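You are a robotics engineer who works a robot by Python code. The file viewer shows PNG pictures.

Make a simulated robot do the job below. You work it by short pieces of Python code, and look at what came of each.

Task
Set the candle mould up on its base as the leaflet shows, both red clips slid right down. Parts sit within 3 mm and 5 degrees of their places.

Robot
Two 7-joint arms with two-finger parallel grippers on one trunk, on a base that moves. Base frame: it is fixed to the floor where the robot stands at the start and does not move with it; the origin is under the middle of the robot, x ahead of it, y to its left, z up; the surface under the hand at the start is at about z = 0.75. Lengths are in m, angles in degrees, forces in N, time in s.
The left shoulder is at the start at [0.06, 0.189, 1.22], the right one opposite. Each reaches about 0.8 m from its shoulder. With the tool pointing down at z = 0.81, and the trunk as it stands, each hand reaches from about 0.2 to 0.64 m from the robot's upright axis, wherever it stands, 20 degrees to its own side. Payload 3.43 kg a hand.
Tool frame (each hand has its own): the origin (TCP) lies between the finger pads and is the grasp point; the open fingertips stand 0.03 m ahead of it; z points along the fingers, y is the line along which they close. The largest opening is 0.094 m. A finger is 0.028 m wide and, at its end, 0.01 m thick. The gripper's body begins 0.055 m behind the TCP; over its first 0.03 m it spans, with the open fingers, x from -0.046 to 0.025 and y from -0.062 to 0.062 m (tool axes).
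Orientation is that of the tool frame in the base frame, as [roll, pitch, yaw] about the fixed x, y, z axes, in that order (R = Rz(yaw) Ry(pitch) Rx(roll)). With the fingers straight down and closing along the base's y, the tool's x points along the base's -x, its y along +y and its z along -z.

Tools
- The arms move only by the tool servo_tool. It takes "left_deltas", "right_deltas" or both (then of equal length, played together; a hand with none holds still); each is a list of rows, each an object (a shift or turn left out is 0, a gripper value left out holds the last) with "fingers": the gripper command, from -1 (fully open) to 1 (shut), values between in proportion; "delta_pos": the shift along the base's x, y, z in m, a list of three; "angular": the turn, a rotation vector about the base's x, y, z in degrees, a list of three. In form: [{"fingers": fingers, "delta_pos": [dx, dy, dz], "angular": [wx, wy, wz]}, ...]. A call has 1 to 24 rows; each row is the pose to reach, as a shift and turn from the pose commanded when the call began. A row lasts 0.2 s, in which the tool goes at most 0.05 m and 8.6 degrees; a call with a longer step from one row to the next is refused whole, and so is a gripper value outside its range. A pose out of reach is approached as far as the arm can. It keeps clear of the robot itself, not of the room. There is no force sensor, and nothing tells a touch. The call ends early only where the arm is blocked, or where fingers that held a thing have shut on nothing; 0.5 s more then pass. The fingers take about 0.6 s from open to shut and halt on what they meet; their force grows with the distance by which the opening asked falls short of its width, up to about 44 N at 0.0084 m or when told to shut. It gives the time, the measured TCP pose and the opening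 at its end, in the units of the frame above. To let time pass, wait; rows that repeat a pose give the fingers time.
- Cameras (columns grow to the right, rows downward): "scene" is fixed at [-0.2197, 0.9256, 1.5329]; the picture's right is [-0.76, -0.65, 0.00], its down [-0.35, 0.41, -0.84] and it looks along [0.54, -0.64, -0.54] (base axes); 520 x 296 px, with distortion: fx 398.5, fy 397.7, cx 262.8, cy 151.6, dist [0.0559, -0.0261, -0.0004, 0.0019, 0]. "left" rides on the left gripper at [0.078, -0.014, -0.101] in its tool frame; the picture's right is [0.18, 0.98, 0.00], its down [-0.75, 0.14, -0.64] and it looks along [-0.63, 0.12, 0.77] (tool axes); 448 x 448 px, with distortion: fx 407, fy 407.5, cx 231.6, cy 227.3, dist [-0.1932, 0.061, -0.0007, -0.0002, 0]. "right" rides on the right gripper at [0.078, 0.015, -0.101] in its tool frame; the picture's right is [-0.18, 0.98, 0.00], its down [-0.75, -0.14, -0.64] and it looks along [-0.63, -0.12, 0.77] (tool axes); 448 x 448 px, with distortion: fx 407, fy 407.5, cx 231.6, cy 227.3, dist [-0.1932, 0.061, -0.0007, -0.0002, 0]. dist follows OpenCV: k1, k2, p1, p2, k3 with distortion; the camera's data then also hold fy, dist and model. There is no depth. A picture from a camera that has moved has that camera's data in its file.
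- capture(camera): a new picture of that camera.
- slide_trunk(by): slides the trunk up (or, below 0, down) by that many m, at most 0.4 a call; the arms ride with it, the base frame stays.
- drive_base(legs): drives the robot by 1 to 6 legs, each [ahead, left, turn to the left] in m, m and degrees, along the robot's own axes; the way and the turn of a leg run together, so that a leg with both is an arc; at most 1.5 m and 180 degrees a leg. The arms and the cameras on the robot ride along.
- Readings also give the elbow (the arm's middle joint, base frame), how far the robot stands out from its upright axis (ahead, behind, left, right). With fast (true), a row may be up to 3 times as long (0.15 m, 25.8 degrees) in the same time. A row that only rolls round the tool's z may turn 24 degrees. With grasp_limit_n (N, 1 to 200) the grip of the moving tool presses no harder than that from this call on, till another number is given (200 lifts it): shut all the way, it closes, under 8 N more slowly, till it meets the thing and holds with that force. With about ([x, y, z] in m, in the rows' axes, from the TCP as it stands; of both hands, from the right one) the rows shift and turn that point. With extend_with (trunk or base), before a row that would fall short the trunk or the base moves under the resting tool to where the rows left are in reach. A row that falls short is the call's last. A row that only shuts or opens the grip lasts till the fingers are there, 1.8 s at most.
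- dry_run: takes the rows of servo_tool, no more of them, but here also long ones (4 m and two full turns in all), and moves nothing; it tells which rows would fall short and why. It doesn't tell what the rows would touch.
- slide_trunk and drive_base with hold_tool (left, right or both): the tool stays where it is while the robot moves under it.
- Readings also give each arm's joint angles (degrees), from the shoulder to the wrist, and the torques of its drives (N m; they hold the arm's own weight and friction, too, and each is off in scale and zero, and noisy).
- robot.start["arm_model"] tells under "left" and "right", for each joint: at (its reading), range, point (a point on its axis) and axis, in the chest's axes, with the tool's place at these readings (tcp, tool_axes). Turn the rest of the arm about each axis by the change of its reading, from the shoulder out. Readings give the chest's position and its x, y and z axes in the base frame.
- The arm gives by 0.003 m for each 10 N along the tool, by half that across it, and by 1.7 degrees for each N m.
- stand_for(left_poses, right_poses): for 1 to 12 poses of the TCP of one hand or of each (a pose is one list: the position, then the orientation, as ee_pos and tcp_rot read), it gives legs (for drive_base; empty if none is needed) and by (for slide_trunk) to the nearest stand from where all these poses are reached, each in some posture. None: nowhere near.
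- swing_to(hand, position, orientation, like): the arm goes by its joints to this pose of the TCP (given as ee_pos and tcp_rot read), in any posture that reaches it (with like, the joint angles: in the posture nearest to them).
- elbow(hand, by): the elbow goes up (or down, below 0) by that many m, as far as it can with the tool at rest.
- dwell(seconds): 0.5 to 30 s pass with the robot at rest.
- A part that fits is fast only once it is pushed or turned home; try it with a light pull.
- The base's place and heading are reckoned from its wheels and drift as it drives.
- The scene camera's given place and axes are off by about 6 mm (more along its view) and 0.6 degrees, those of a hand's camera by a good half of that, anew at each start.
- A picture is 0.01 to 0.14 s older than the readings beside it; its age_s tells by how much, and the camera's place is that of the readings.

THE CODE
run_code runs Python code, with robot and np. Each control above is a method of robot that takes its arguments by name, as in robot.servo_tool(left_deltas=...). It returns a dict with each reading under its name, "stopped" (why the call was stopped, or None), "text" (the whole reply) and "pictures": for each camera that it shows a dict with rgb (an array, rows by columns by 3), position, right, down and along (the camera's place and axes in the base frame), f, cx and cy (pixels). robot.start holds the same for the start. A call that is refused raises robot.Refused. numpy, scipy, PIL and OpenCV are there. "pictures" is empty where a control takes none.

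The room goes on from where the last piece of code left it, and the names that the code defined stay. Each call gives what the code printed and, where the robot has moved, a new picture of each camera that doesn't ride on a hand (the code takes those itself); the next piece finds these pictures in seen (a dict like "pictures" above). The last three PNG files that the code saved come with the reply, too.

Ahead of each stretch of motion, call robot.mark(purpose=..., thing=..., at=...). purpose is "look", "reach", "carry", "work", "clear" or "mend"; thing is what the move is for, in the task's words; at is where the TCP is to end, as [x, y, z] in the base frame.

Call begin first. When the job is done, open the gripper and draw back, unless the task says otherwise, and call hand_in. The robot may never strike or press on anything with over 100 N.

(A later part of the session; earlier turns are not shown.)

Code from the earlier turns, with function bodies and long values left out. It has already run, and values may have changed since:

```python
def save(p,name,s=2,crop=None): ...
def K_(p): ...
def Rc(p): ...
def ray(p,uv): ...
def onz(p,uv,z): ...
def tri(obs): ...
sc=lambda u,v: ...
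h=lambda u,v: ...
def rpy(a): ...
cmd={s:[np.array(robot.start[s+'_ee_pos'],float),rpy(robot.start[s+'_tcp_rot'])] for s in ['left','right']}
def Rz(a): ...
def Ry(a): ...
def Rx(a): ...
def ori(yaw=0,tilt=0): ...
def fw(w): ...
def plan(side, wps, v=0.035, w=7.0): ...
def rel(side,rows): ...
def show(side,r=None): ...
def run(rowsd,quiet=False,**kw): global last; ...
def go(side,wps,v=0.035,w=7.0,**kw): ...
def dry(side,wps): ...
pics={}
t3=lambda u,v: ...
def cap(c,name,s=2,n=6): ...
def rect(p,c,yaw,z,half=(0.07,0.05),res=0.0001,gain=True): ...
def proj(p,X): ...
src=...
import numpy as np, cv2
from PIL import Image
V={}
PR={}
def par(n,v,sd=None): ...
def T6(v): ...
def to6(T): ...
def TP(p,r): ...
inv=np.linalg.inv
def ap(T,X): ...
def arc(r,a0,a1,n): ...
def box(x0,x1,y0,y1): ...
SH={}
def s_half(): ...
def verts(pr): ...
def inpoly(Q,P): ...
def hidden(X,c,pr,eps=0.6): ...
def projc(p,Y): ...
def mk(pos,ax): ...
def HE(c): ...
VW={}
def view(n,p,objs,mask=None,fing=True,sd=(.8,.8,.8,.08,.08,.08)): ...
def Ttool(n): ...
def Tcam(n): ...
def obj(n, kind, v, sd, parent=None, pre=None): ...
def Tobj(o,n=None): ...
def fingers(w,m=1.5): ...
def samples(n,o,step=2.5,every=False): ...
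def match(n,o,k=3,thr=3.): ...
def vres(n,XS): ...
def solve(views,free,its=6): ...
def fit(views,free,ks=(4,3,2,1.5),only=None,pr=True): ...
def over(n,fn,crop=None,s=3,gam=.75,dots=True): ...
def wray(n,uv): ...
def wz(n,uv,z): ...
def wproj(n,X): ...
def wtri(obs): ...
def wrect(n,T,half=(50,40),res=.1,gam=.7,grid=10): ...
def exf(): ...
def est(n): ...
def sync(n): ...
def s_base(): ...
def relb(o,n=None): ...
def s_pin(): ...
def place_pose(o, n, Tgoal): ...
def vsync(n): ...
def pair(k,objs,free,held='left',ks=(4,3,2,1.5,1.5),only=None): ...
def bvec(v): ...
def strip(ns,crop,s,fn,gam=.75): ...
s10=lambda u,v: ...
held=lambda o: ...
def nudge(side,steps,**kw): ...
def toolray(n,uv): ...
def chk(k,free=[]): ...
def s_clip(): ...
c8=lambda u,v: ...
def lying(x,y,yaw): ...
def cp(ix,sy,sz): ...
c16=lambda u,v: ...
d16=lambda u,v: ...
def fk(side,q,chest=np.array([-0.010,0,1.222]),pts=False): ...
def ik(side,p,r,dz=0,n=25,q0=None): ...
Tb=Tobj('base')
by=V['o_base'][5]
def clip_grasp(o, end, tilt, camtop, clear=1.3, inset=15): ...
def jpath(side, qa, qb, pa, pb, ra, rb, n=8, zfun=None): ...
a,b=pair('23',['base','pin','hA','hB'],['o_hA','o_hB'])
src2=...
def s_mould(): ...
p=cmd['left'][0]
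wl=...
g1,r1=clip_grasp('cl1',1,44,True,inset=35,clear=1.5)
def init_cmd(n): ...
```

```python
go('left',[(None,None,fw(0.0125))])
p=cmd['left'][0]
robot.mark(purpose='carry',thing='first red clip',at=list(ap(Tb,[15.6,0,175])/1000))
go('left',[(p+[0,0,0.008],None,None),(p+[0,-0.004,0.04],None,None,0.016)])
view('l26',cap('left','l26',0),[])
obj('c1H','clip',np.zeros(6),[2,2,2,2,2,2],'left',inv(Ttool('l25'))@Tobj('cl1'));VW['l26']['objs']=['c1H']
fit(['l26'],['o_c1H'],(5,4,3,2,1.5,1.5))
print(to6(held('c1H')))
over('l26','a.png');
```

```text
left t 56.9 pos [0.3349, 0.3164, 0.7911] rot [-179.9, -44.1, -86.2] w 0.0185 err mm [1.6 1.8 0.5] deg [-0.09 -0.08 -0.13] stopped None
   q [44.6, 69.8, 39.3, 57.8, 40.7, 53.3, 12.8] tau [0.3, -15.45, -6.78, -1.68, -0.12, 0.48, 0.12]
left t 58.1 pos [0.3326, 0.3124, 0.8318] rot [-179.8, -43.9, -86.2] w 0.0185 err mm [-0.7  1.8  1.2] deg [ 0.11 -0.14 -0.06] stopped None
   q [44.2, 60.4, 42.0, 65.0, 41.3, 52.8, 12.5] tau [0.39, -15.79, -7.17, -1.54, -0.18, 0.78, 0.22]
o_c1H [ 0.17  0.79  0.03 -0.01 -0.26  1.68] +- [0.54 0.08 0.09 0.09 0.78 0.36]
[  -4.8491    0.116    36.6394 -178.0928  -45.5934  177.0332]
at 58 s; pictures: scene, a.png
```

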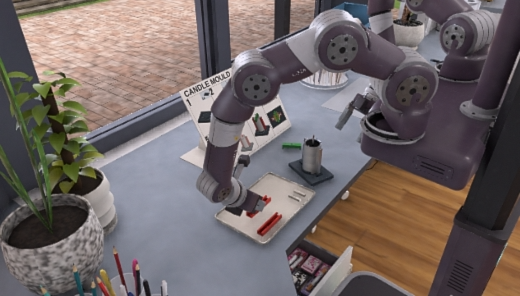

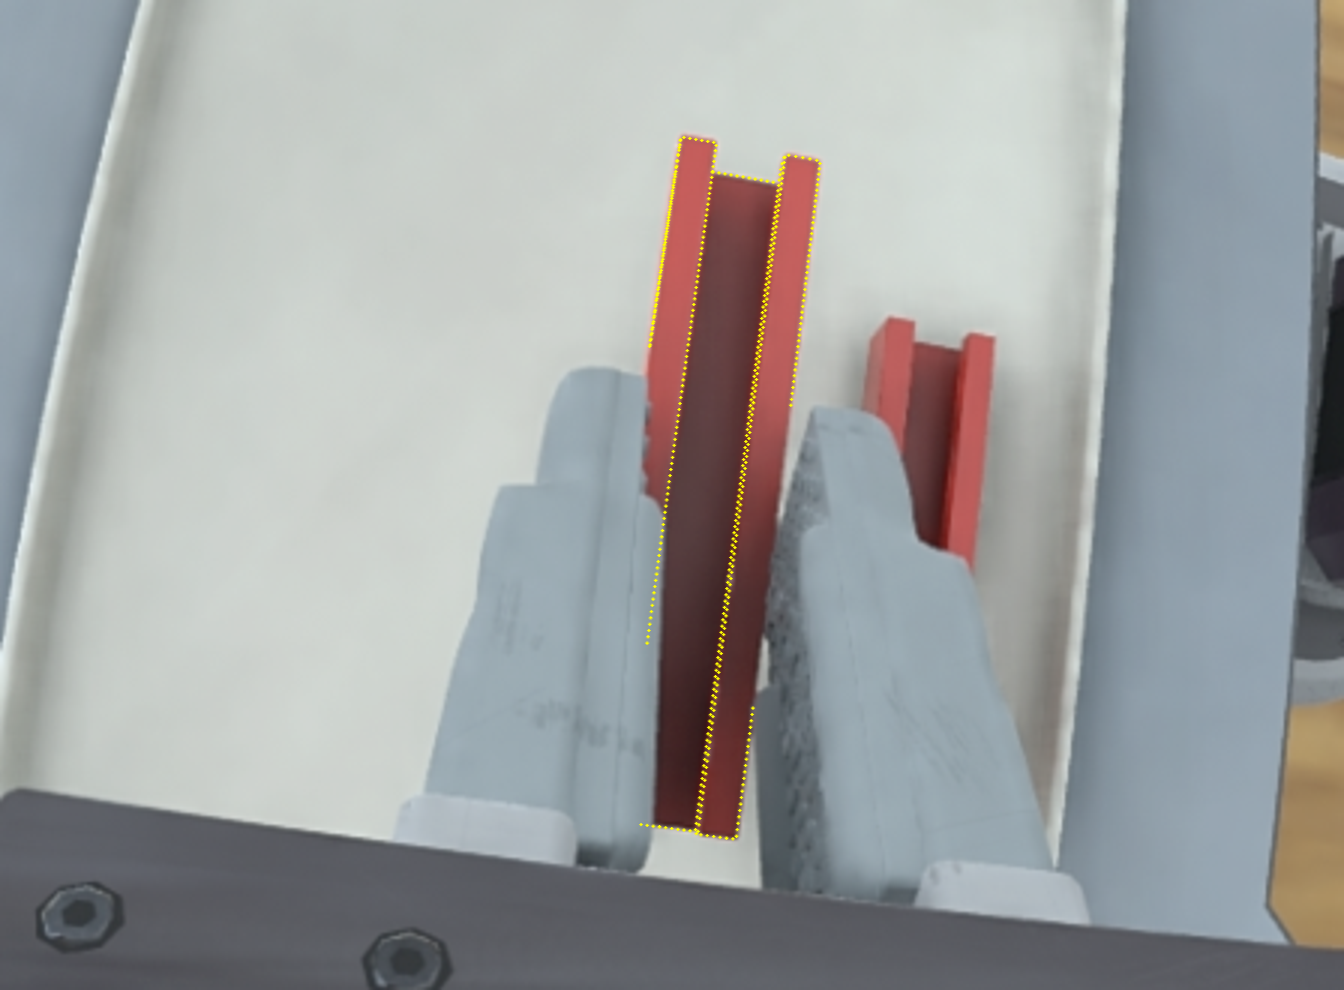

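```python
def fingers(w,m=1.5):
    w=w*500;a=box(-14-m,14+m,w-m*.3,w+10+m);b=box(-14-m,14+m,w-2-m*.5,w+17+m)
    return [(a,0,30+m,''),(-a,0,30+m,''),(b,-55,6,''),(-b,-55,6,'')]
PR['o_c1H'][1][:]=[.5,2,2,1,.5,.4]
fit(['l26'],['o_c1H'],(1.5,1.5))
sync('l26')
Tm=Tobj('mould')
pg,rg=place_pose('c1H','l26',Tm@T6([42.6,0,146,0,0,0]));print(pg,rg.as_euler('xyz',degrees=True),ap(inv(Tm),pg*1000))
mid=np.array([0.06,0.188,0])+Rz(-25).apply([0.37,0,0.985]);mid0=np.array([0.06,0.188,0])+Rz(10).apply([0.33,0,0.92])
wl=[(mid0,ori(45,0),None),(mid,ori(-25,25),None),(pg+[0,0,0.022],rg,None),(pg+[0,0,0.007],None,None,0.008)]
print(dry('left',wl))
rows=plan('left',wl);print(len(rows),robot.dry_run(left_deltas=rel('left',rows[:24]))['text'])
for P_,R_,g in rows: 
    T=inv(Tm)@TP(P_,R_)@held('c1H');print(np.round(ap(T,[0,0,-46])),np.round(ap(inv(Tm)@TP(P_,R_),[[0,0,30],[95,-14,-115]])).ravel())
sync('r23')
wr=[(ap(Tb,[45,-108,146])/1000,ori(by+90,40),None,0.008)]
print(dry('right',wr))
```

```text
o_c1H [ 0.12  0.69  0.05  0.01 -0.19  0.85] +- [0.31 0.05 0.1  0.07 0.4  0.29]
[0.3671 0.003  0.9356] [179.7205  45.7012 159.9422] [ 13.0413   0.5499 168.0973]
every row is in reach
27 every row is in reach
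[-90. 216.  38.] [-105.  260.   50. -103.  281.  222.]
[-88. 213.  42.] [-99. 257.  57. -96. 264. 231.]
[-85. 210.  46.] [-93. 254.  65. -91. 247. 239.]
[-83. 209.  51.] [-87. 251.  73. -86. 231. 245.]
[-80. 208.  55.] [-81. 248.  81. -83. 214. 251.]
[-77. 207.  60.] [-74. 246.  89. -80. 199. 256.]
[-73. 207.  65.] [-68. 243.  97. -78. 184. 260.]
[-69. 208.  71.] [-61. 241. 105. -77. 170. 263.]
[-65. 209.  77.] [-54. 238. 114. -77. 157. 266.]
[-60. 211.  84.] [-47. 236. 123. -77. 145. 268.]
[-53. 195.  89.] [-39. 218. 128. -84. 128. 270.]
[-45. 180.  94.] [-31. 201. 134. -91. 113. 272.]
[-38. 165.  99.] [-22. 183. 140. -97. 100. 274.]
[-29. 149. 104.] [ -14.  165.  147. -102.   88.  276.]
[-21. 134. 109.] [  -6.  147.  153. -106.   78.  277.]
[-13. 118. 115.] [   3.  129.  159. -109.   69.  278.]
[ -4. 102. 120.] [  11.  110.  165. -111.   61.  279.]
[  6.  86. 126.] [  19.   92.  171. -112.   54.  279.]
[ 15.  70. 132.] [  27.   73.  178. -111.   48.  280.]
[ 25.  53. 137.] [  35.   54.  184. -109.   43.  281.]
[ 34.  36. 143.] [  43.   35.  190. -105.   38.  282.]
[ 36.  27. 137.] [  41.   26.  185. -114.   26.  262.]
[ 39.  18. 132.] [  39.   18.  179. -123.   14.  243.]
[ 41.   9. 126.] [  37.    9.  174. -130.    2.  223.]
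[ 43.  -0. 122.] [  35.    0.  169. -136.  -10.  202.]
[ 43.  -0. 114.] [  35.    0.  162. -136.  -10.  195.]
[ 43.  -0. 107.] [  35.    0.  154. -136.  -10.  187.]
every row is in reach
at 58 s; pictures: scene
```

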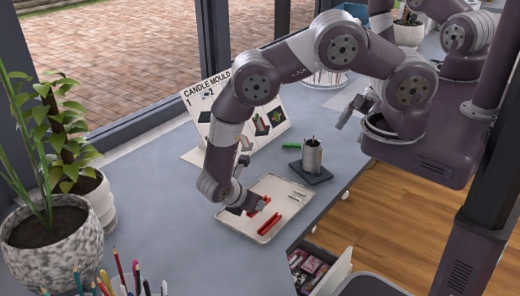

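```python
rows=plan('left',wl,w=8.1);print(len(rows))
rr=plan('right',wr);rr=rr+[rr[-1]]*(len(rows)-len(rr))
txt=robot.dry_run(left_deltas=rel('left',rows[:24]),right_deltas=rel('right',rr[:24]))['text'];print(txt)
if txt=='every row is in reach':
    robot.mark(purpose='carry',thing='first red clip',at=list(pg))
    run({'left':rows,'right':rr})
    a,b=pair('27',['base','pin2','mould','c1H'],[],ks=None)
    over(a,'a.png');over(b,'b.png')
```

```text
23
every row is in reach
left t 63.4 pos [0.368, 0.0021, 0.9437] rot [-179.8, 45.8, 160.6] w 0.0185 err mm [ 0.9 -0.9  1.1] deg [-0.35  0.02  0.31] stopped None
   q [-37.4, 30.1, 50.7, 110.2, 15.0, -55.9, 4.4] tau [0.09, -13.09, -6.95, -0.58, -0.2, -0.94, 0.13]
right t 63.4 pos [0.3603, -0.1108, 0.912] rot [179.8, 40.0, -108.7] w 0.094 err mm [-2.2  0.1 -0.4] deg [0.05 0.15 0.1 ] stopped None
   q [9.9, 58.0, 9.9, 123.9, -68.8, -42.8, -16.6] tau [0.55, -11.99, -5.0, 0.18, -0.19, -0.77, 0.04]
at 63 s; pictures: scene, a.png, b.png
```

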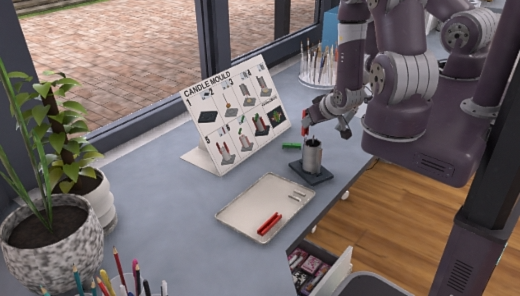

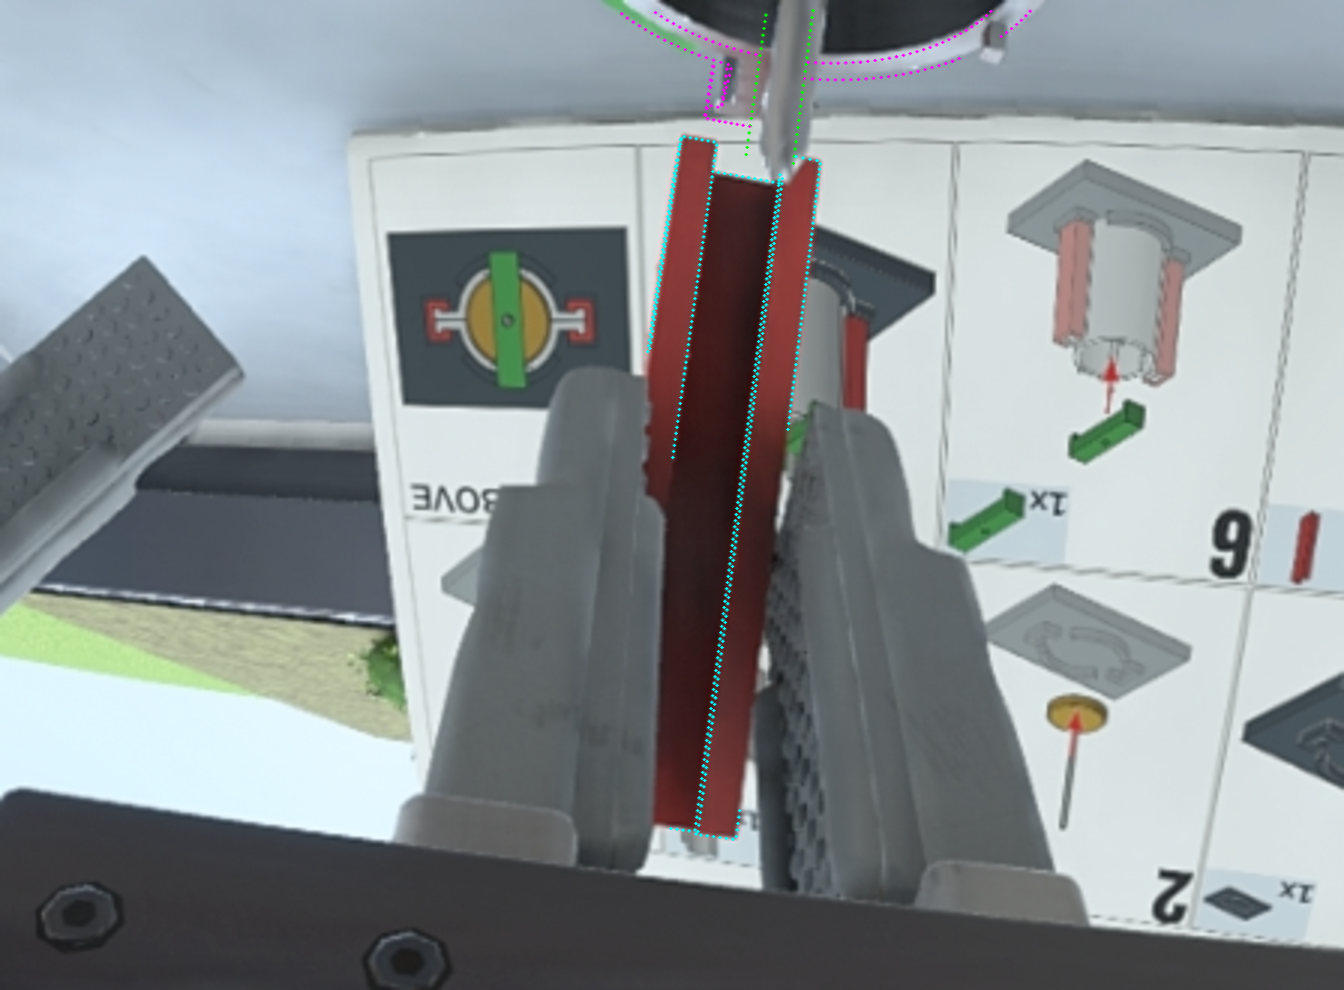

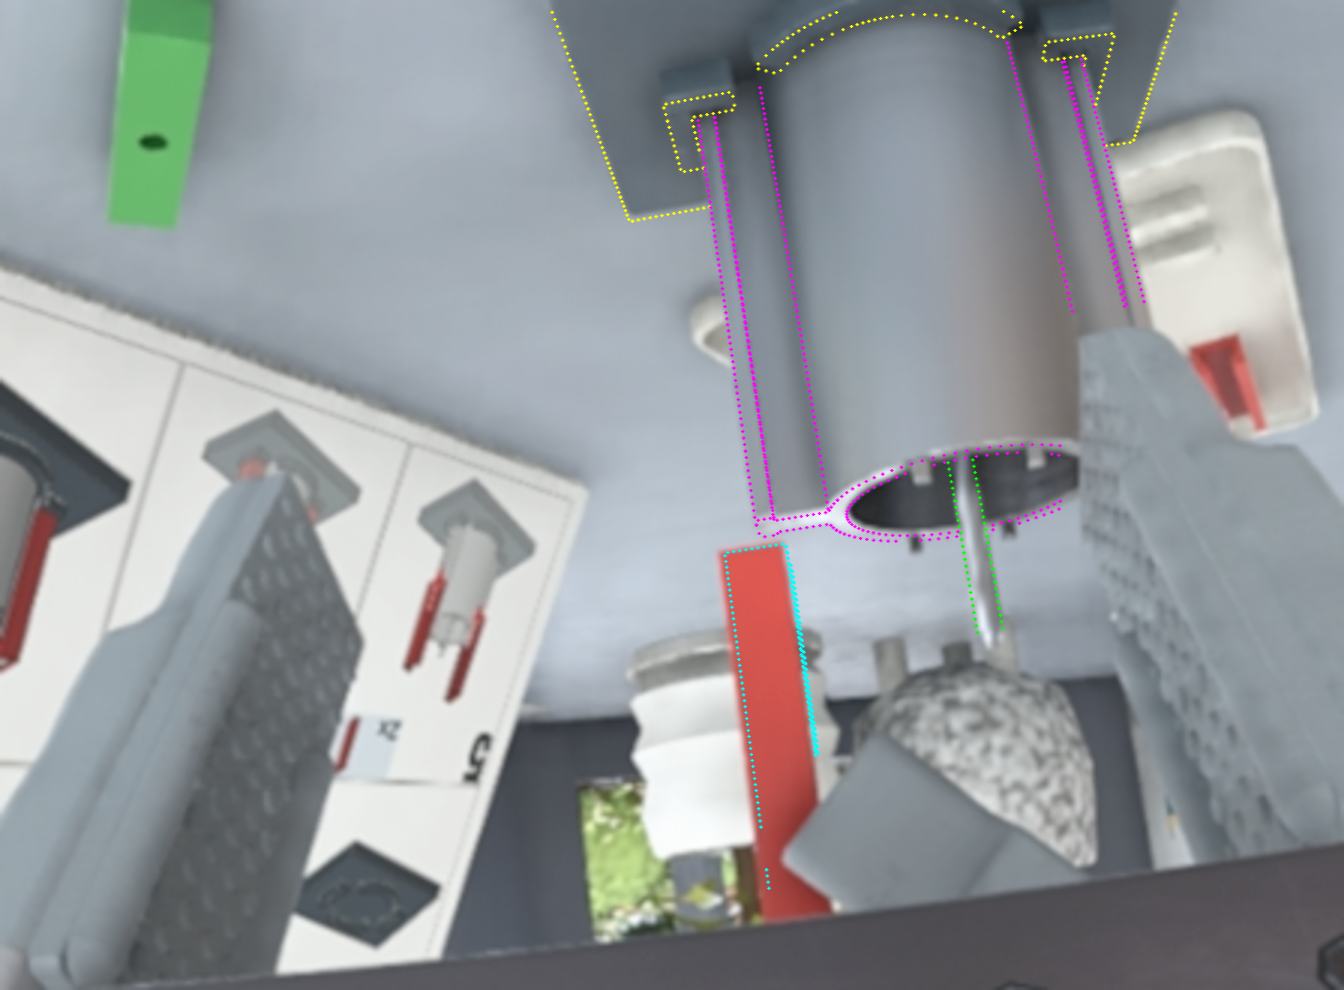

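```python
def s_halfp():
    P_,z0,H,f=s_half()[0];x0,x1,y0,y1,hp=V['d_peg']
    return [(P_,z0,H,f)]+[(box(x0,x1,y0,y1)*[m,1],H,H+hp,'tv') for m in(1,-1)]
def s_mould():
    P_,z0,H,f=s_half()[0];x0,x1,y0,y1,hp=V['d_peg']
    pg=[(s*box(x0,x1,y0,y1)*[m,1],H,H+hp,'tv') for s in(1,-1) for m in(1,-1)]
    return [(P_,z0,H,'tvs'),(-P_,z0,H,'tvs')]+pg
SH['half']=s_halfp;SH['mould']=s_mould
fit(['l10','l11','l12','l17','l18','l19','l23'],['d_peg'],(4,3,2,1.5))
V['d_pin'][3]=129.5
VW[a]['pts']=[('mould',[42,-6,100],t3(713,115),.7),('mould',[10.2,24,104],t3(991,56),.7)]
PR['v_'+a][1][:3]=1.2
solve([a],['v_'+a]);VW[a]['pts']=[]
VW[a]['skip']=['pin2'];VW[b]['skip']=['pin2'];VW[a]['mask']=[np.array([t3(772,-5),t3(832,-5),t3(812,190),t3(756,190)])]
fit([a,b],['v_'+a,'v_'+b],(3,2),only=['base','mould'],pr=False)
PR['o_c1H'][1][:]=[.7,2,2,1,.7,.4]
fit([a,b],['v_'+a,'v_'+b,'o_c1H'],(2,1.5,1.5))
def relc(o,n,far=True):
    Tm=Tobj('mould')@T6([0,0,0,0,0,0 if far else 180]);Tc=Tobj(o,n)
    if Tc[2,2]<0: Tc=Tc@T6([0,0,0,180,0,0])
    return to6(inv(Tm@T6([42.6,0,100,0,0,0]))@Tc@T6([0,0,-46,0,0,0]))
print(relc('c1H',a))
over(a,'a.png',(195,0,355,80),9);over(b,'b.png',(225,135,370,230),9);
```

```text
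d_peg [ 8.76 11.48 22.94 25.02  4.07] +- [0.04 0.04 0.06 0.07 0.06]
v_l27 [-1.15 -1.26 -0.21  0.01  0.02  0.06] +- [0.1  0.14 0.25 0.08 0.08 0.07]
v_r27 [-1.94  0.24  1.69  0.05 -0.04  0.08] +- [0.2  0.15 0.17 0.05 0.06 0.06]
o_c1H [ 0.29  0.64 -0.11  0.12  0.16  0.45] +- [0.23 0.04 0.09 0.06 0.21 0.24]
[ 2.8291 -0.4532  7.2555 -0.0864  0.2578 -0.1647]
at 63 s; pictures: a.png, b.png
```

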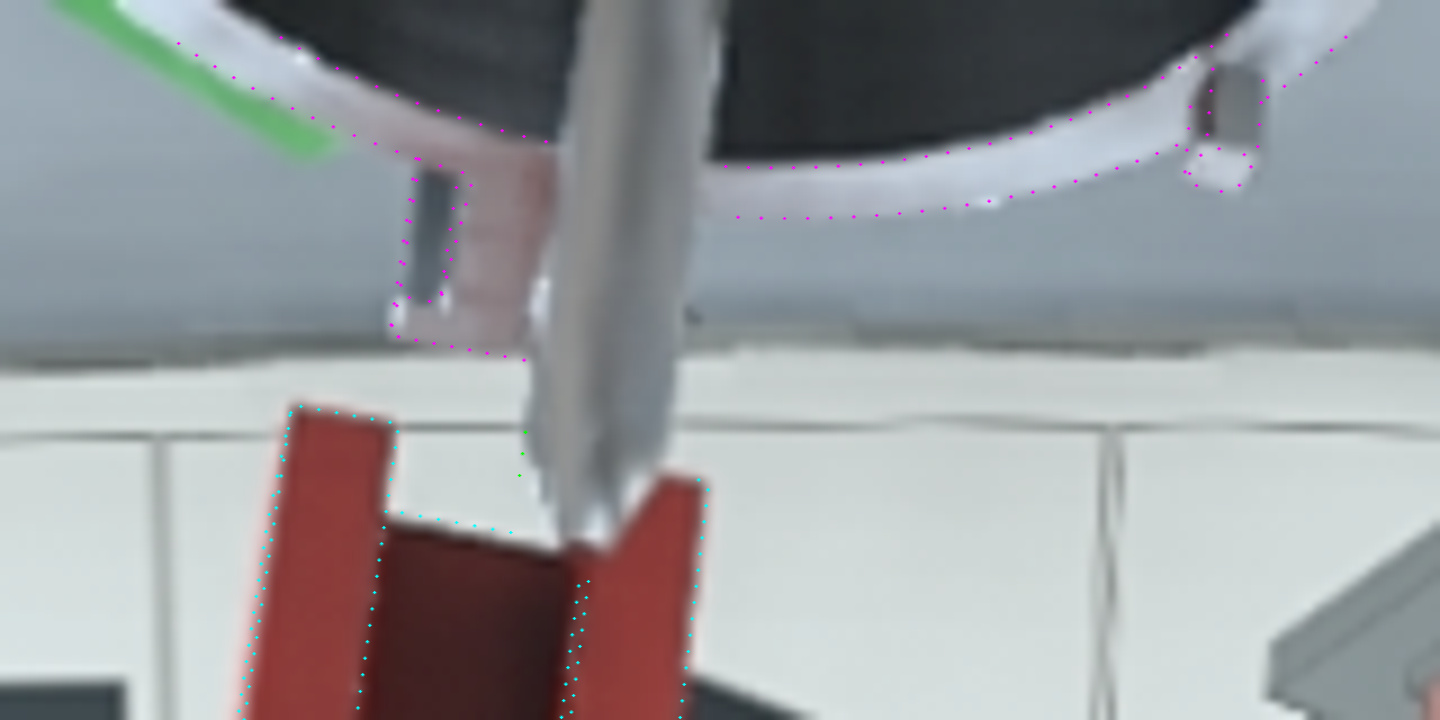

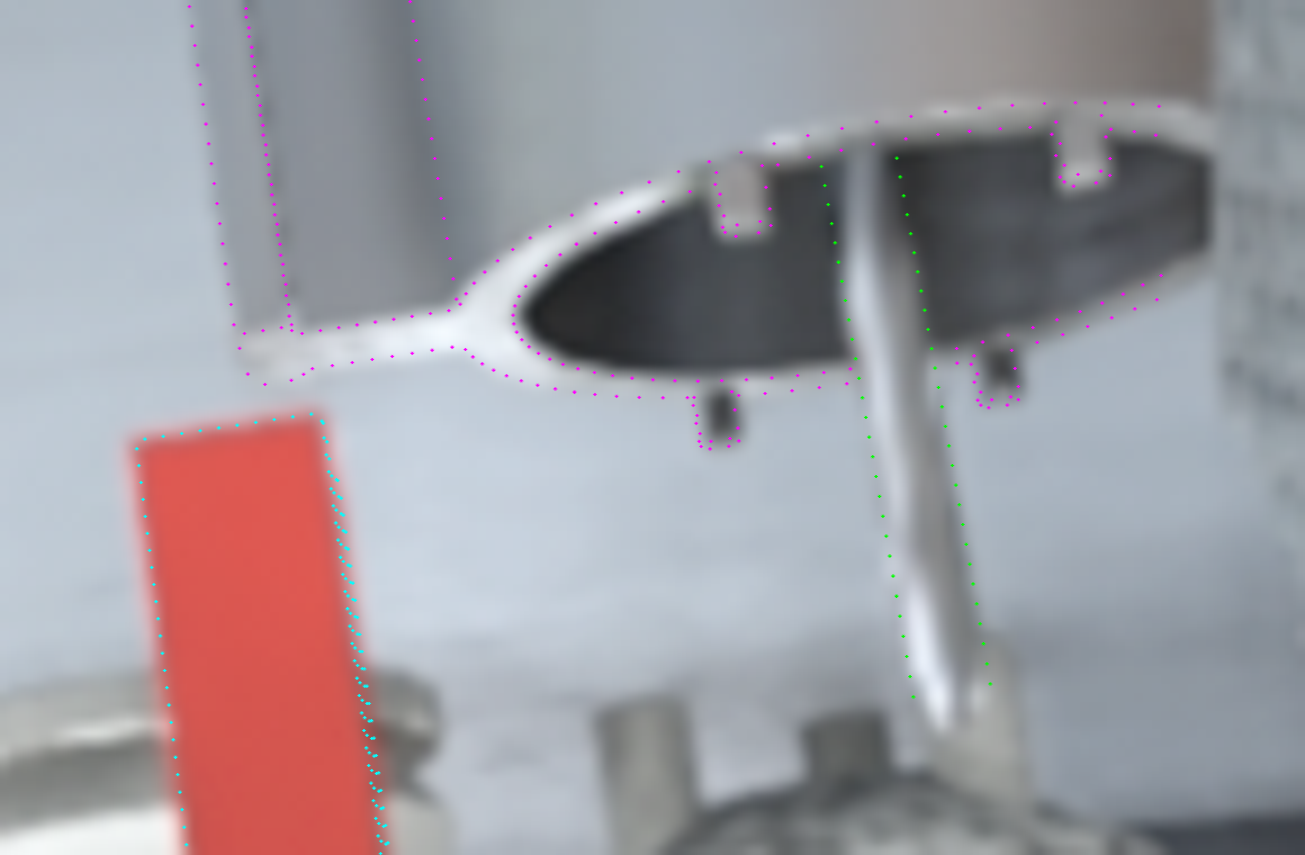

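```python
I1=wrect('l17',Tobj('cl2')@T6([0,0,-46.05,0,0,0]),(12,12),.025,.6,2)
# leaflet drawing: rectify by its dark plate (132 x 91 mm)
def leaf(n,cs):
    p=pics[n];u=cv2.undistortPoints(np.array([cs],float),K_(p),p['dist']).reshape(-1,2)
    Hm=cv2.getPerspectiveTransform(np.float32([[-66,45],[66,45],[66,-45],[-66,-45]]),u.astype(np.float32))
    X,Y=np.meshgrid(np.arange(-50,50,.0625),np.arange(14,-14,-.0625));q=np.c_[X.ravel(),Y.ravel(),np.ones(X.size)]@Hm.T
    uv=projc(p,q).reshape(*X.shape,2).astype(np.float32);im=np.clip(cv2.remap(p.get('img',p['rgb'].astype(np.float32)),uv[...,0],uv[...,1],cv2.INTER_CUBIC),0,255).astype(np.uint8).copy()
    for x in(-46,-42,-38,-34,34,38,42,46): im[::6,int((x+50)*16)]=(255,255,0)
    return im
f10=lambda u,v:(129-((u+.5)/10-.5),89-((v+.5)/10-.5))
Image.fromarray(I1).save('a.png');Image.fromarray(leaf('l27',[t3(387,233),t3(627,226),t3(632,408),t3(404,404)])).save('b.png')
```

```text
at 63 s; pictures: a.png, b.png
```

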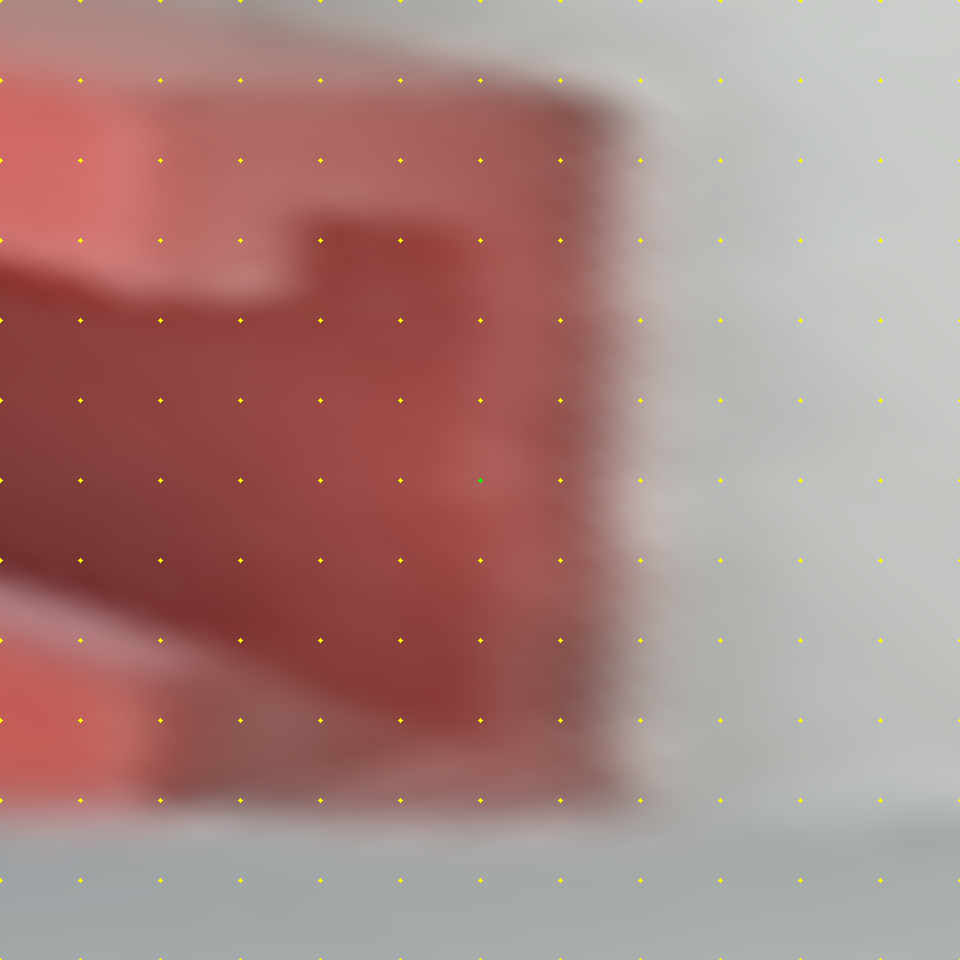

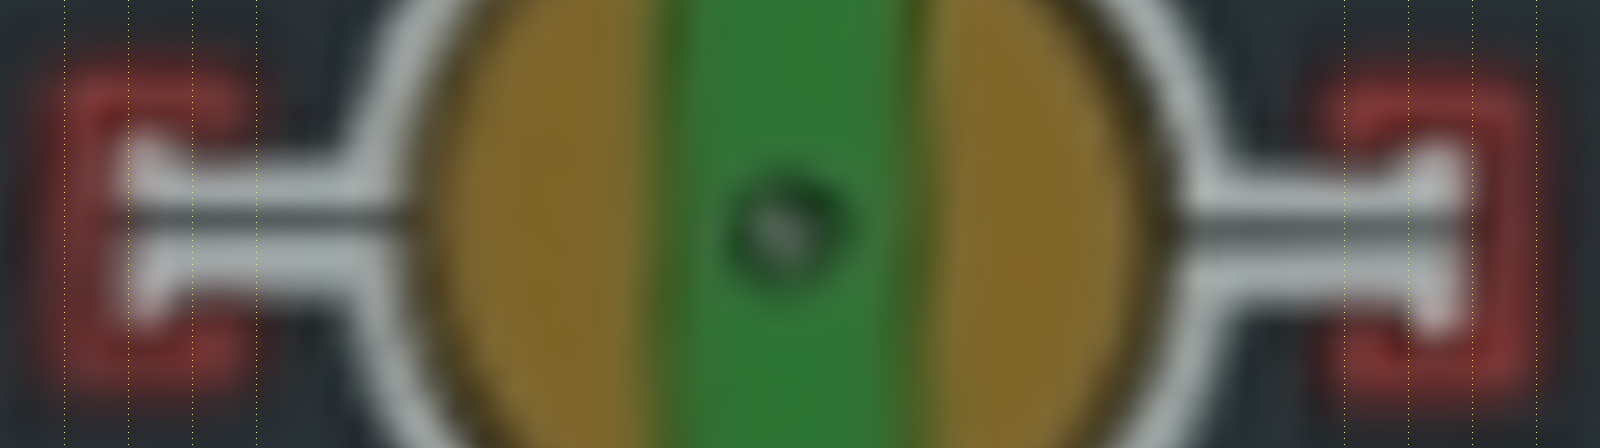

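```python
vsync(a)
def chk1(k):
    a,b=pair(k,['base','pin2','mould','c1H'],[],ks=None)
    PR['v_'+a][1][:3]=1.2;PR['v_'+b][1][:3]=1.2;init_cmd(a);init_cmd(b)
    VW[a]['skip']=['pin2'];VW[b]['skip']=['pin2']
    u=wproj(a,ap(Tobj('pin2'),[[0,-3.3,90],[0,3.3,90],[0,3.3,133],[0,-3.3,133]]));VW[a]['mask']=[u]
    fit([a,b],['v_'+a,'v_'+b],(4,3,2),pr=False)
    fit([a,b],['v_'+a,'v_'+b,'o_c1H'],(2,1.5,1.5))
    print('clip',relc('c1H',a));return a,b
vsync(b)
nudge('left',[(-1.6,0.3,-2.5),(-2.5,0.4,-4.5),(-2.5,0.4,-5.6)])
a,b=chk1('28')
over(a,'a.png',(195,0,355,80),9);over(b,'b.png',(225,135,370,230),9);
```

```text
left t 64.2 pos [0.3651, 0.0039, 0.9357] rot [-179.8, 45.7, 160.6] w 0.0185 err mm [-2.3  1.  -1.7] deg [-0.1   0.14  0.08] stopped None
   q [-37.6, 31.0, 51.3, 109.6, 14.9, -56.6, 4.7] tau [0.57, -12.9, -6.82, -0.8, -0.21, -1.06, 0.15]
v_l28 [-1.75 -0.57  0.14 -0.01  0.01  0.07] +- [0.1  0.12 0.24 0.08 0.08 0.07]
v_r28 [-2.06  0.16  1.78  0.04 -0.03  0.08] +- [0.2  0.15 0.18 0.06 0.07 0.06]
o_c1H [ 0.15  0.63 -0.13  0.19 -0.04  0.51] +- [0.22 0.04 0.09 0.06 0.17 0.23]
clip [-0.0654 -0.1822  1.4579 -0.0144  0.1732 -0.0806]
at 64 s; pictures: scene, a.png, b.png
```

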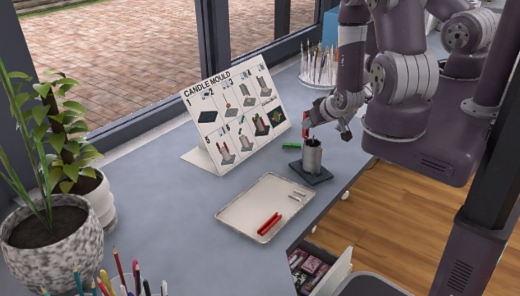

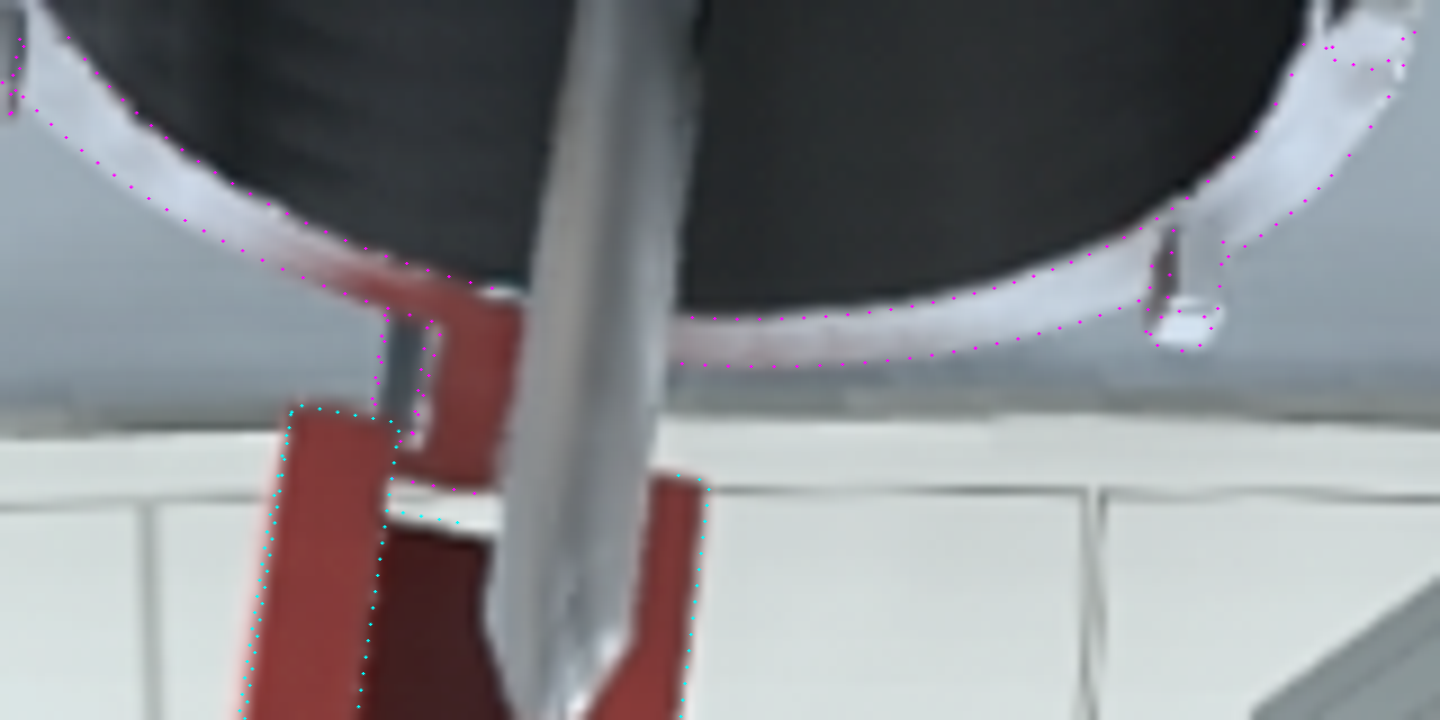

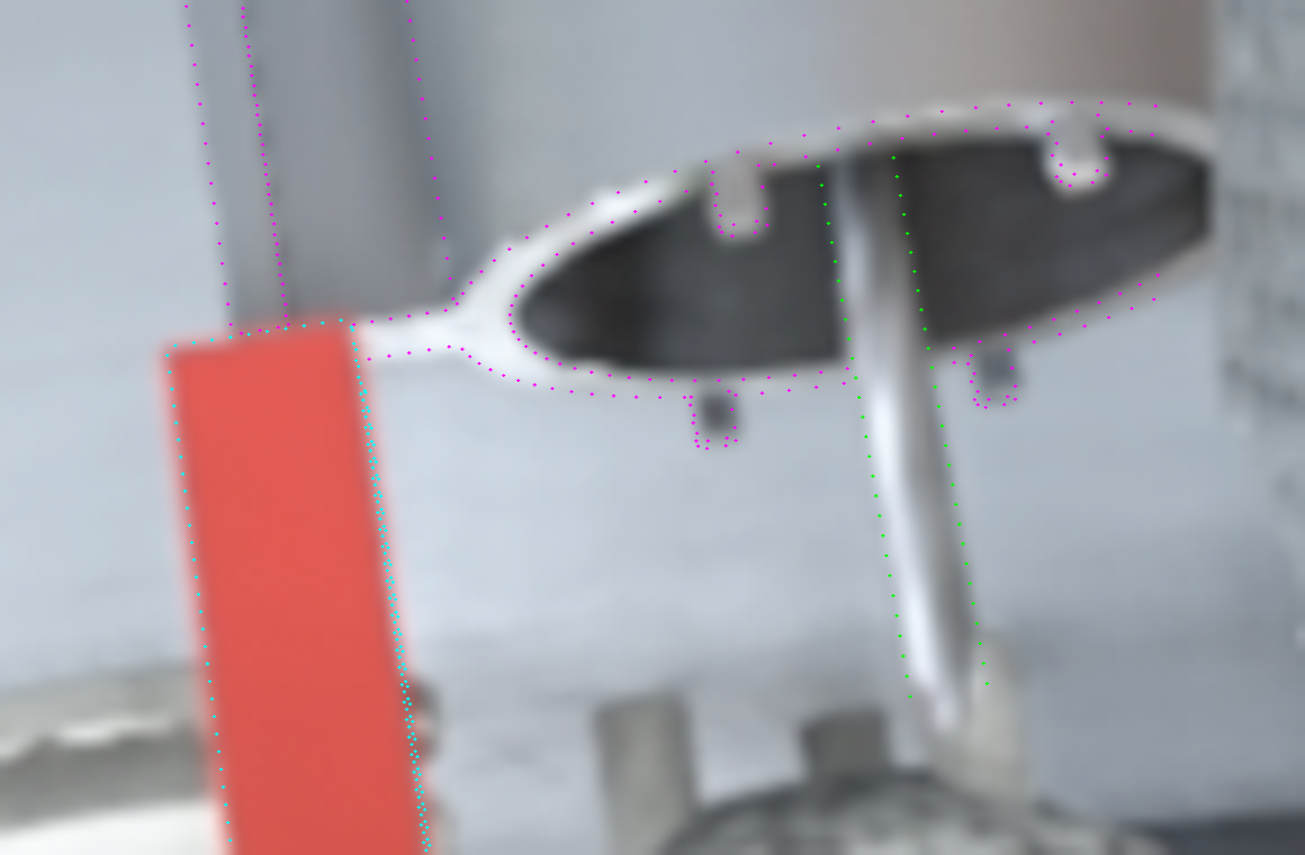

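```python
vsync(a)
nudge('left',[(0,0.05,-1.5),(0,0.05,-3.2),(0,0.05,-5)])
a,b=chk1('29')
over(a,'a.png',(195,0,355,80),7);over(b,'b.png',(225,135,370,230),7);
```

```text
left t 65.1 pos [0.3656, 0.0027, 0.9316] rot [-179.8, 45.6, 160.5] w 0.0185 err mm [-1.5 -0.1 -0.6] deg [-0.11  0.12 -0.04] stopped None
   q [-37.6, 32.1, 51.6, 108.6, 14.9, -56.9, 4.9] tau [0.68, -12.65, -6.68, -0.73, -0.24, -1.01, 0.19]
v_l29 [-1.73 -0.36 -0.24  0.01 -0.01  0.05] +- [0.09 0.11 0.19 0.08 0.07 0.07]
v_r29 [-2.13  0.2   1.85  0.04 -0.04  0.05] +- [0.2  0.15 0.18 0.06 0.07 0.06]
o_c1H [ 0.23  0.64 -0.11  0.19 -0.03  0.47] +- [0.19 0.04 0.09 0.06 0.14 0.23]
clip [-0.0662 -0.1686 -3.7829 -0.0527  0.2873 -0.1395]
at 65 s; pictures: scene, a.png, b.png
```

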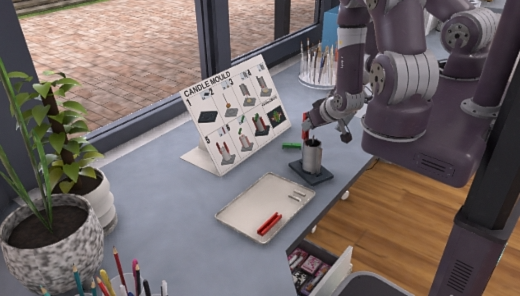

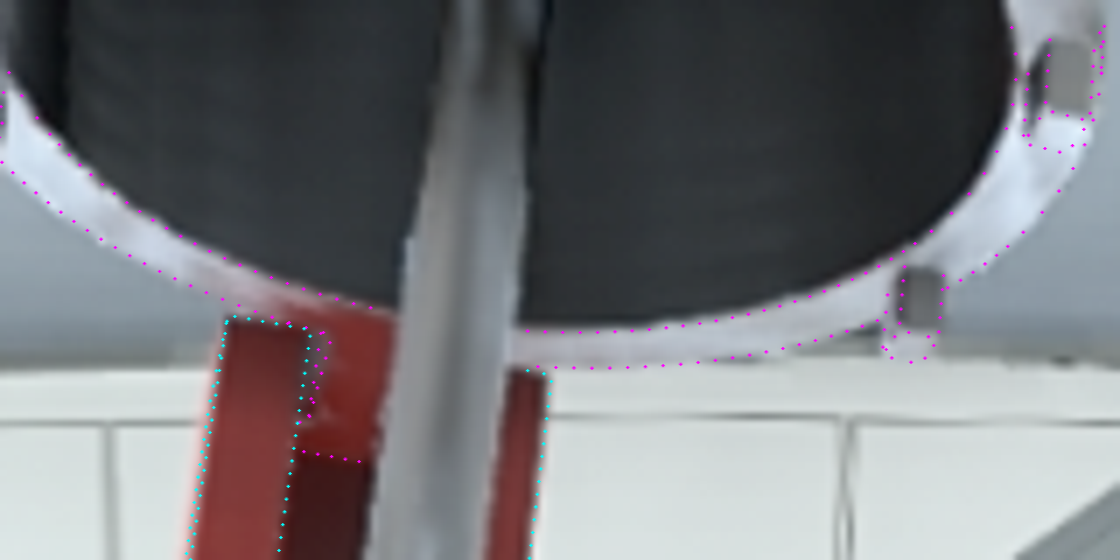

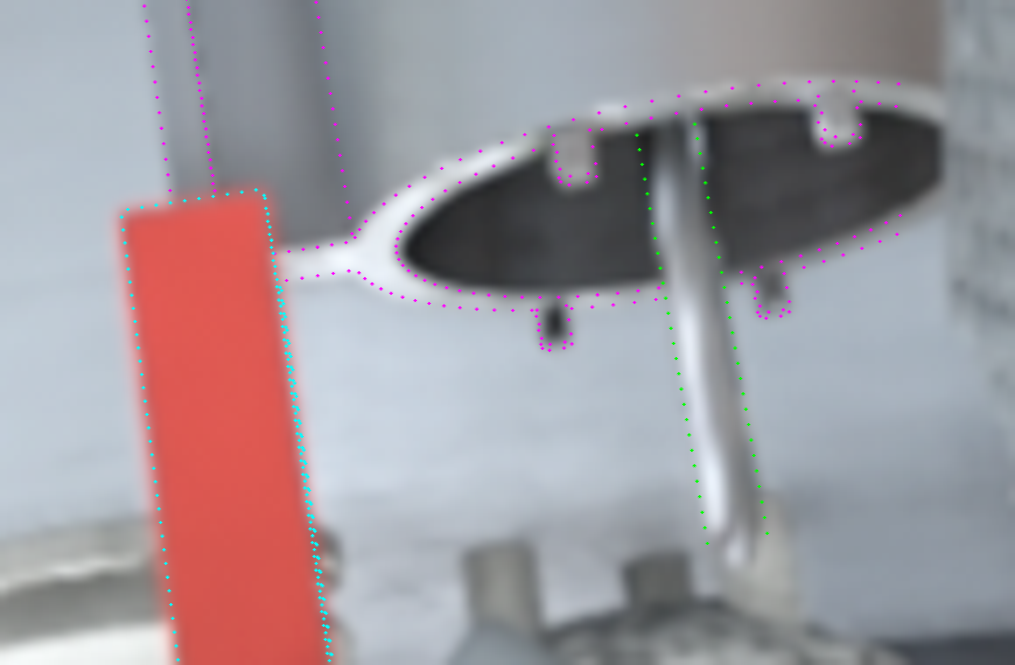

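```python
vsync(a)
robot.mark(purpose='work',thing='first red clip',at=list(cmd['left'][0]+bvec([-0.1,0.1,-30.5])))
nudge('left',[(0,0,-4),(0,0,-10),(-0.05,0.05,-16),(-0.1,0.1,-22),(-0.1,0.1,-27),(-0.1,0.1,-30.5)])
a,b=chk1('30')
print(ap(inv(Tobj('mould'))@Ttool(a),[[13.8,10,30],[-13.8,10,30],[0,0,0]]))
over(a,'a.png');over(b,'b.png');
```

```text
left t 66.6 pos [0.3655, 0.0028, 0.8996] rot [-179.7, 45.7, 160.7] w 0.0185 err mm [-1.6 -0.1 -1.9] deg [-0.21 -0.06  0.11] stopped None
   q [-37.6, 38.3, 53.2, 103.0, 14.6, -59.3, 5.6] tau [0.22, -14.21, -6.68, -0.59, -0.11, -0.96, 0.16]
v_l30 [-1.48  0.5   0.97 -0.08 -0.11 -0.03] +- [0.04 0.05 0.1  0.05 0.05 0.05]
v_r30 [-2.07  0.33  1.81  0.04 -0.02  0.03] +- [0.21 0.16 0.18 0.06 0.07 0.06]
o_c1H [-0.11  0.59 -0.08  0.05  0.24  0.19] +- [0.14 0.07 0.09 0.14 0.11 0.3 ]
clip [ -0.2685  -0.081  -34.7175  -0.2926   0.2976  -0.3284]
[[ 25.255   10.494  102.6148]
 [ 44.4828  10.2344 122.4133]
 [ 13.1936   0.7542 133.4385]]
at 67 s; pictures: scene, a.png, b.png
```

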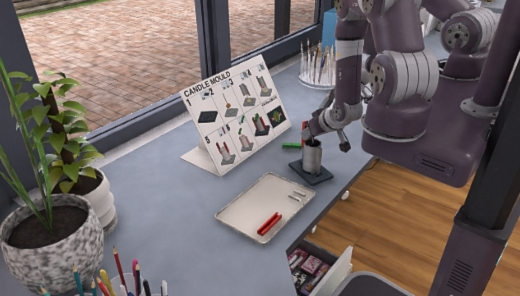

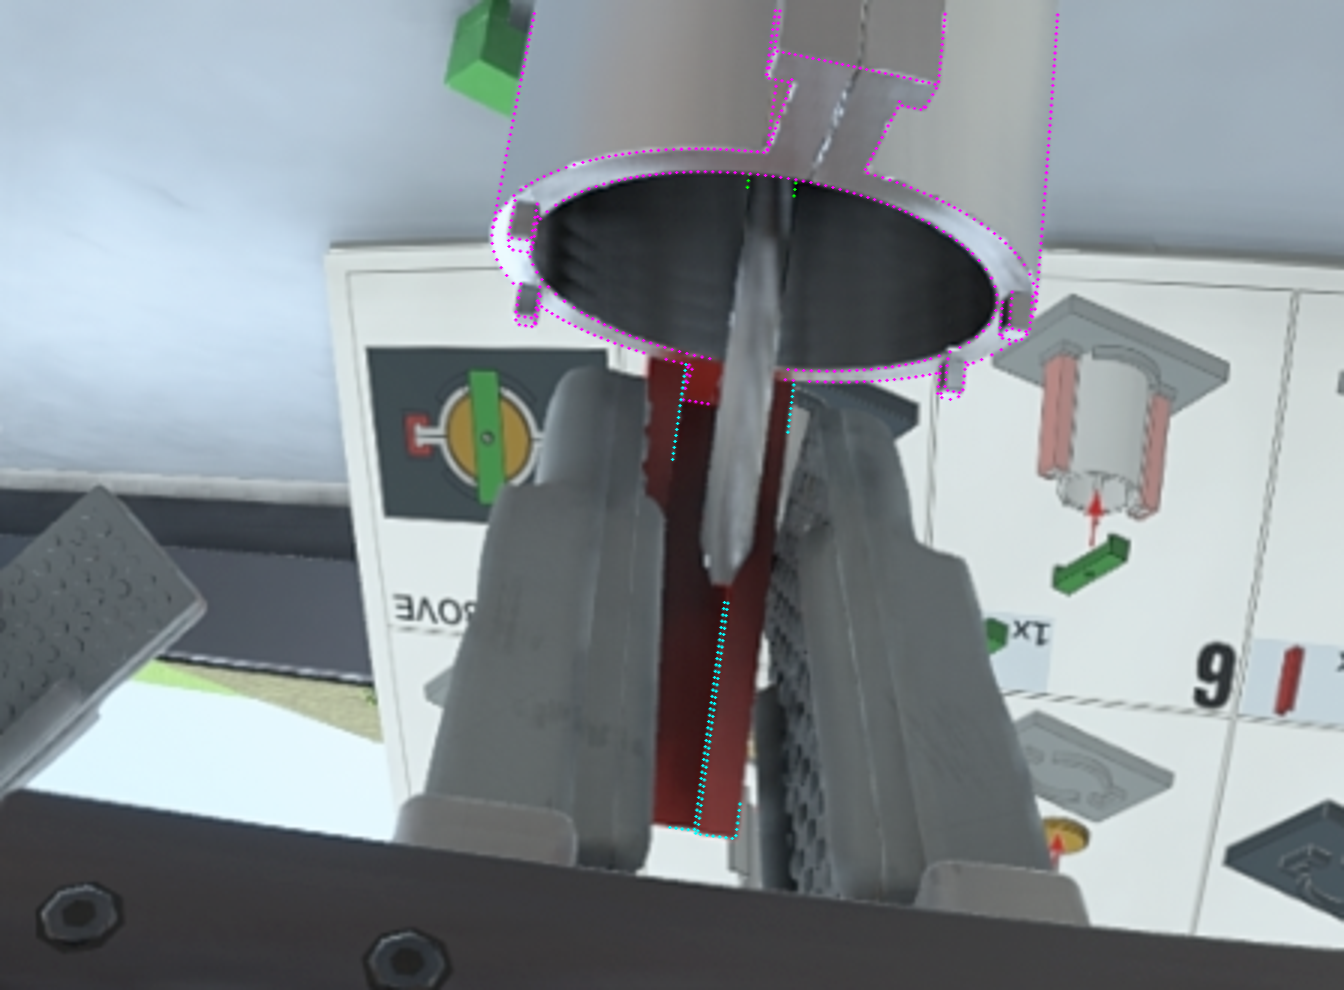

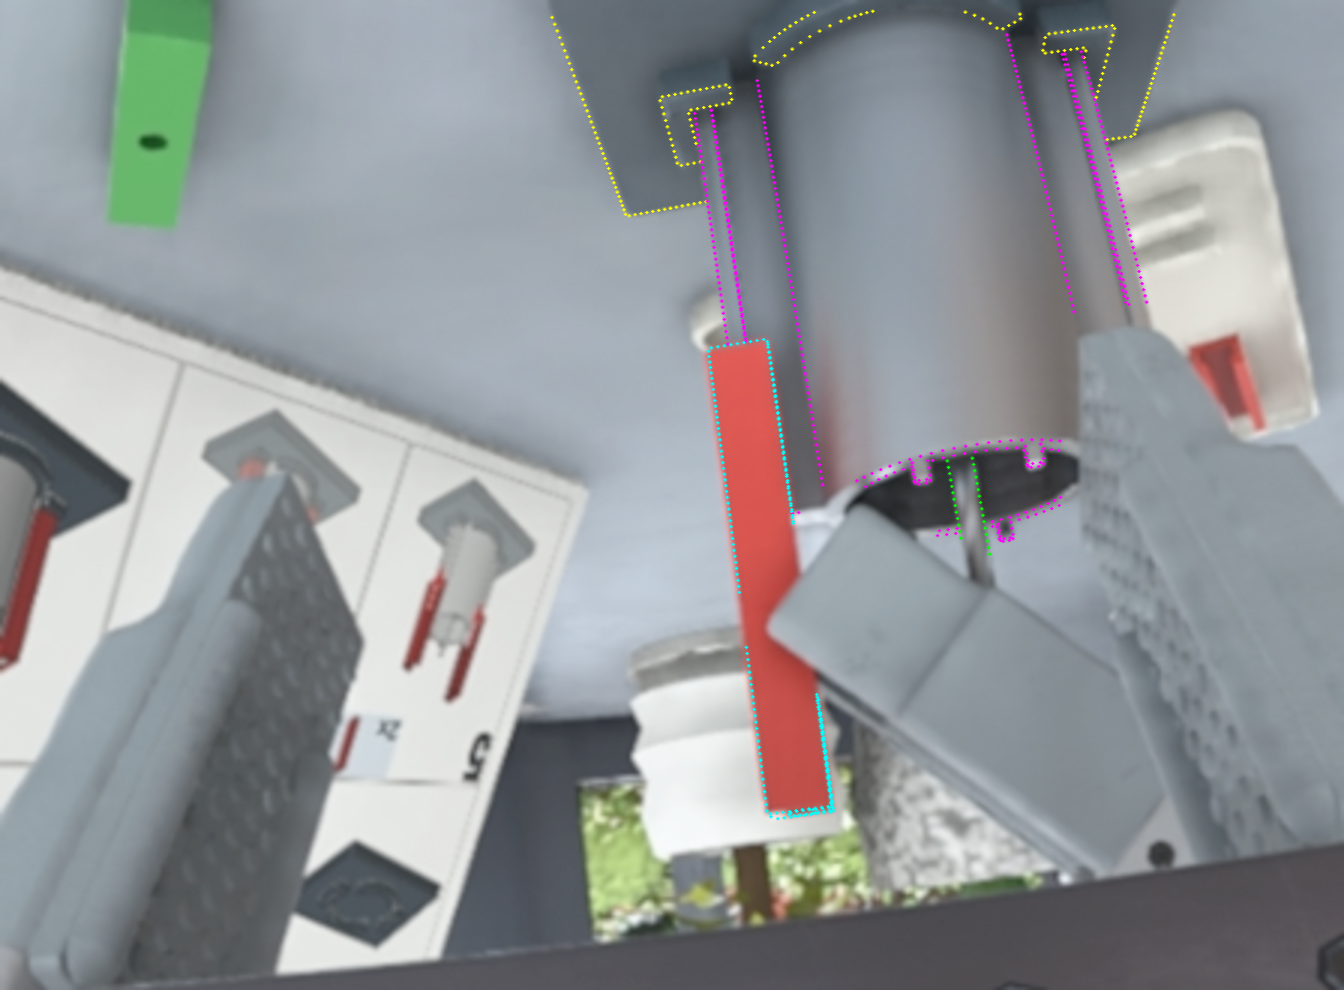

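```python
go('left',[(None,None,fw(0.026))])
obj('c1','clip',[42.6,0,54,0,0,0],[1,1,60,1,1,2],'mould')
a,b=pair('31',['base','pin2','mould','c1'],[],ks=None)
save(pics[a],'a.png',2);save(pics[b],'b.png',3,(0,0,448,330))
```

```text
left t 67.2 pos [0.3645, 0.003, 0.9] rot [-179.9, 45.9, 160.5] w 0.0255 err mm [-2.6  0.1 -1.5] deg [-0.14 -0.29  0.05] stopped None
   q [-37.8, 38.4, 53.3, 103.0, 14.7, -59.4, 5.6] tau [0.58, -13.21, -6.3, -0.57, -0.17, -0.98, 0.1]
at 67 s; pictures: scene, a.png, b.png
```

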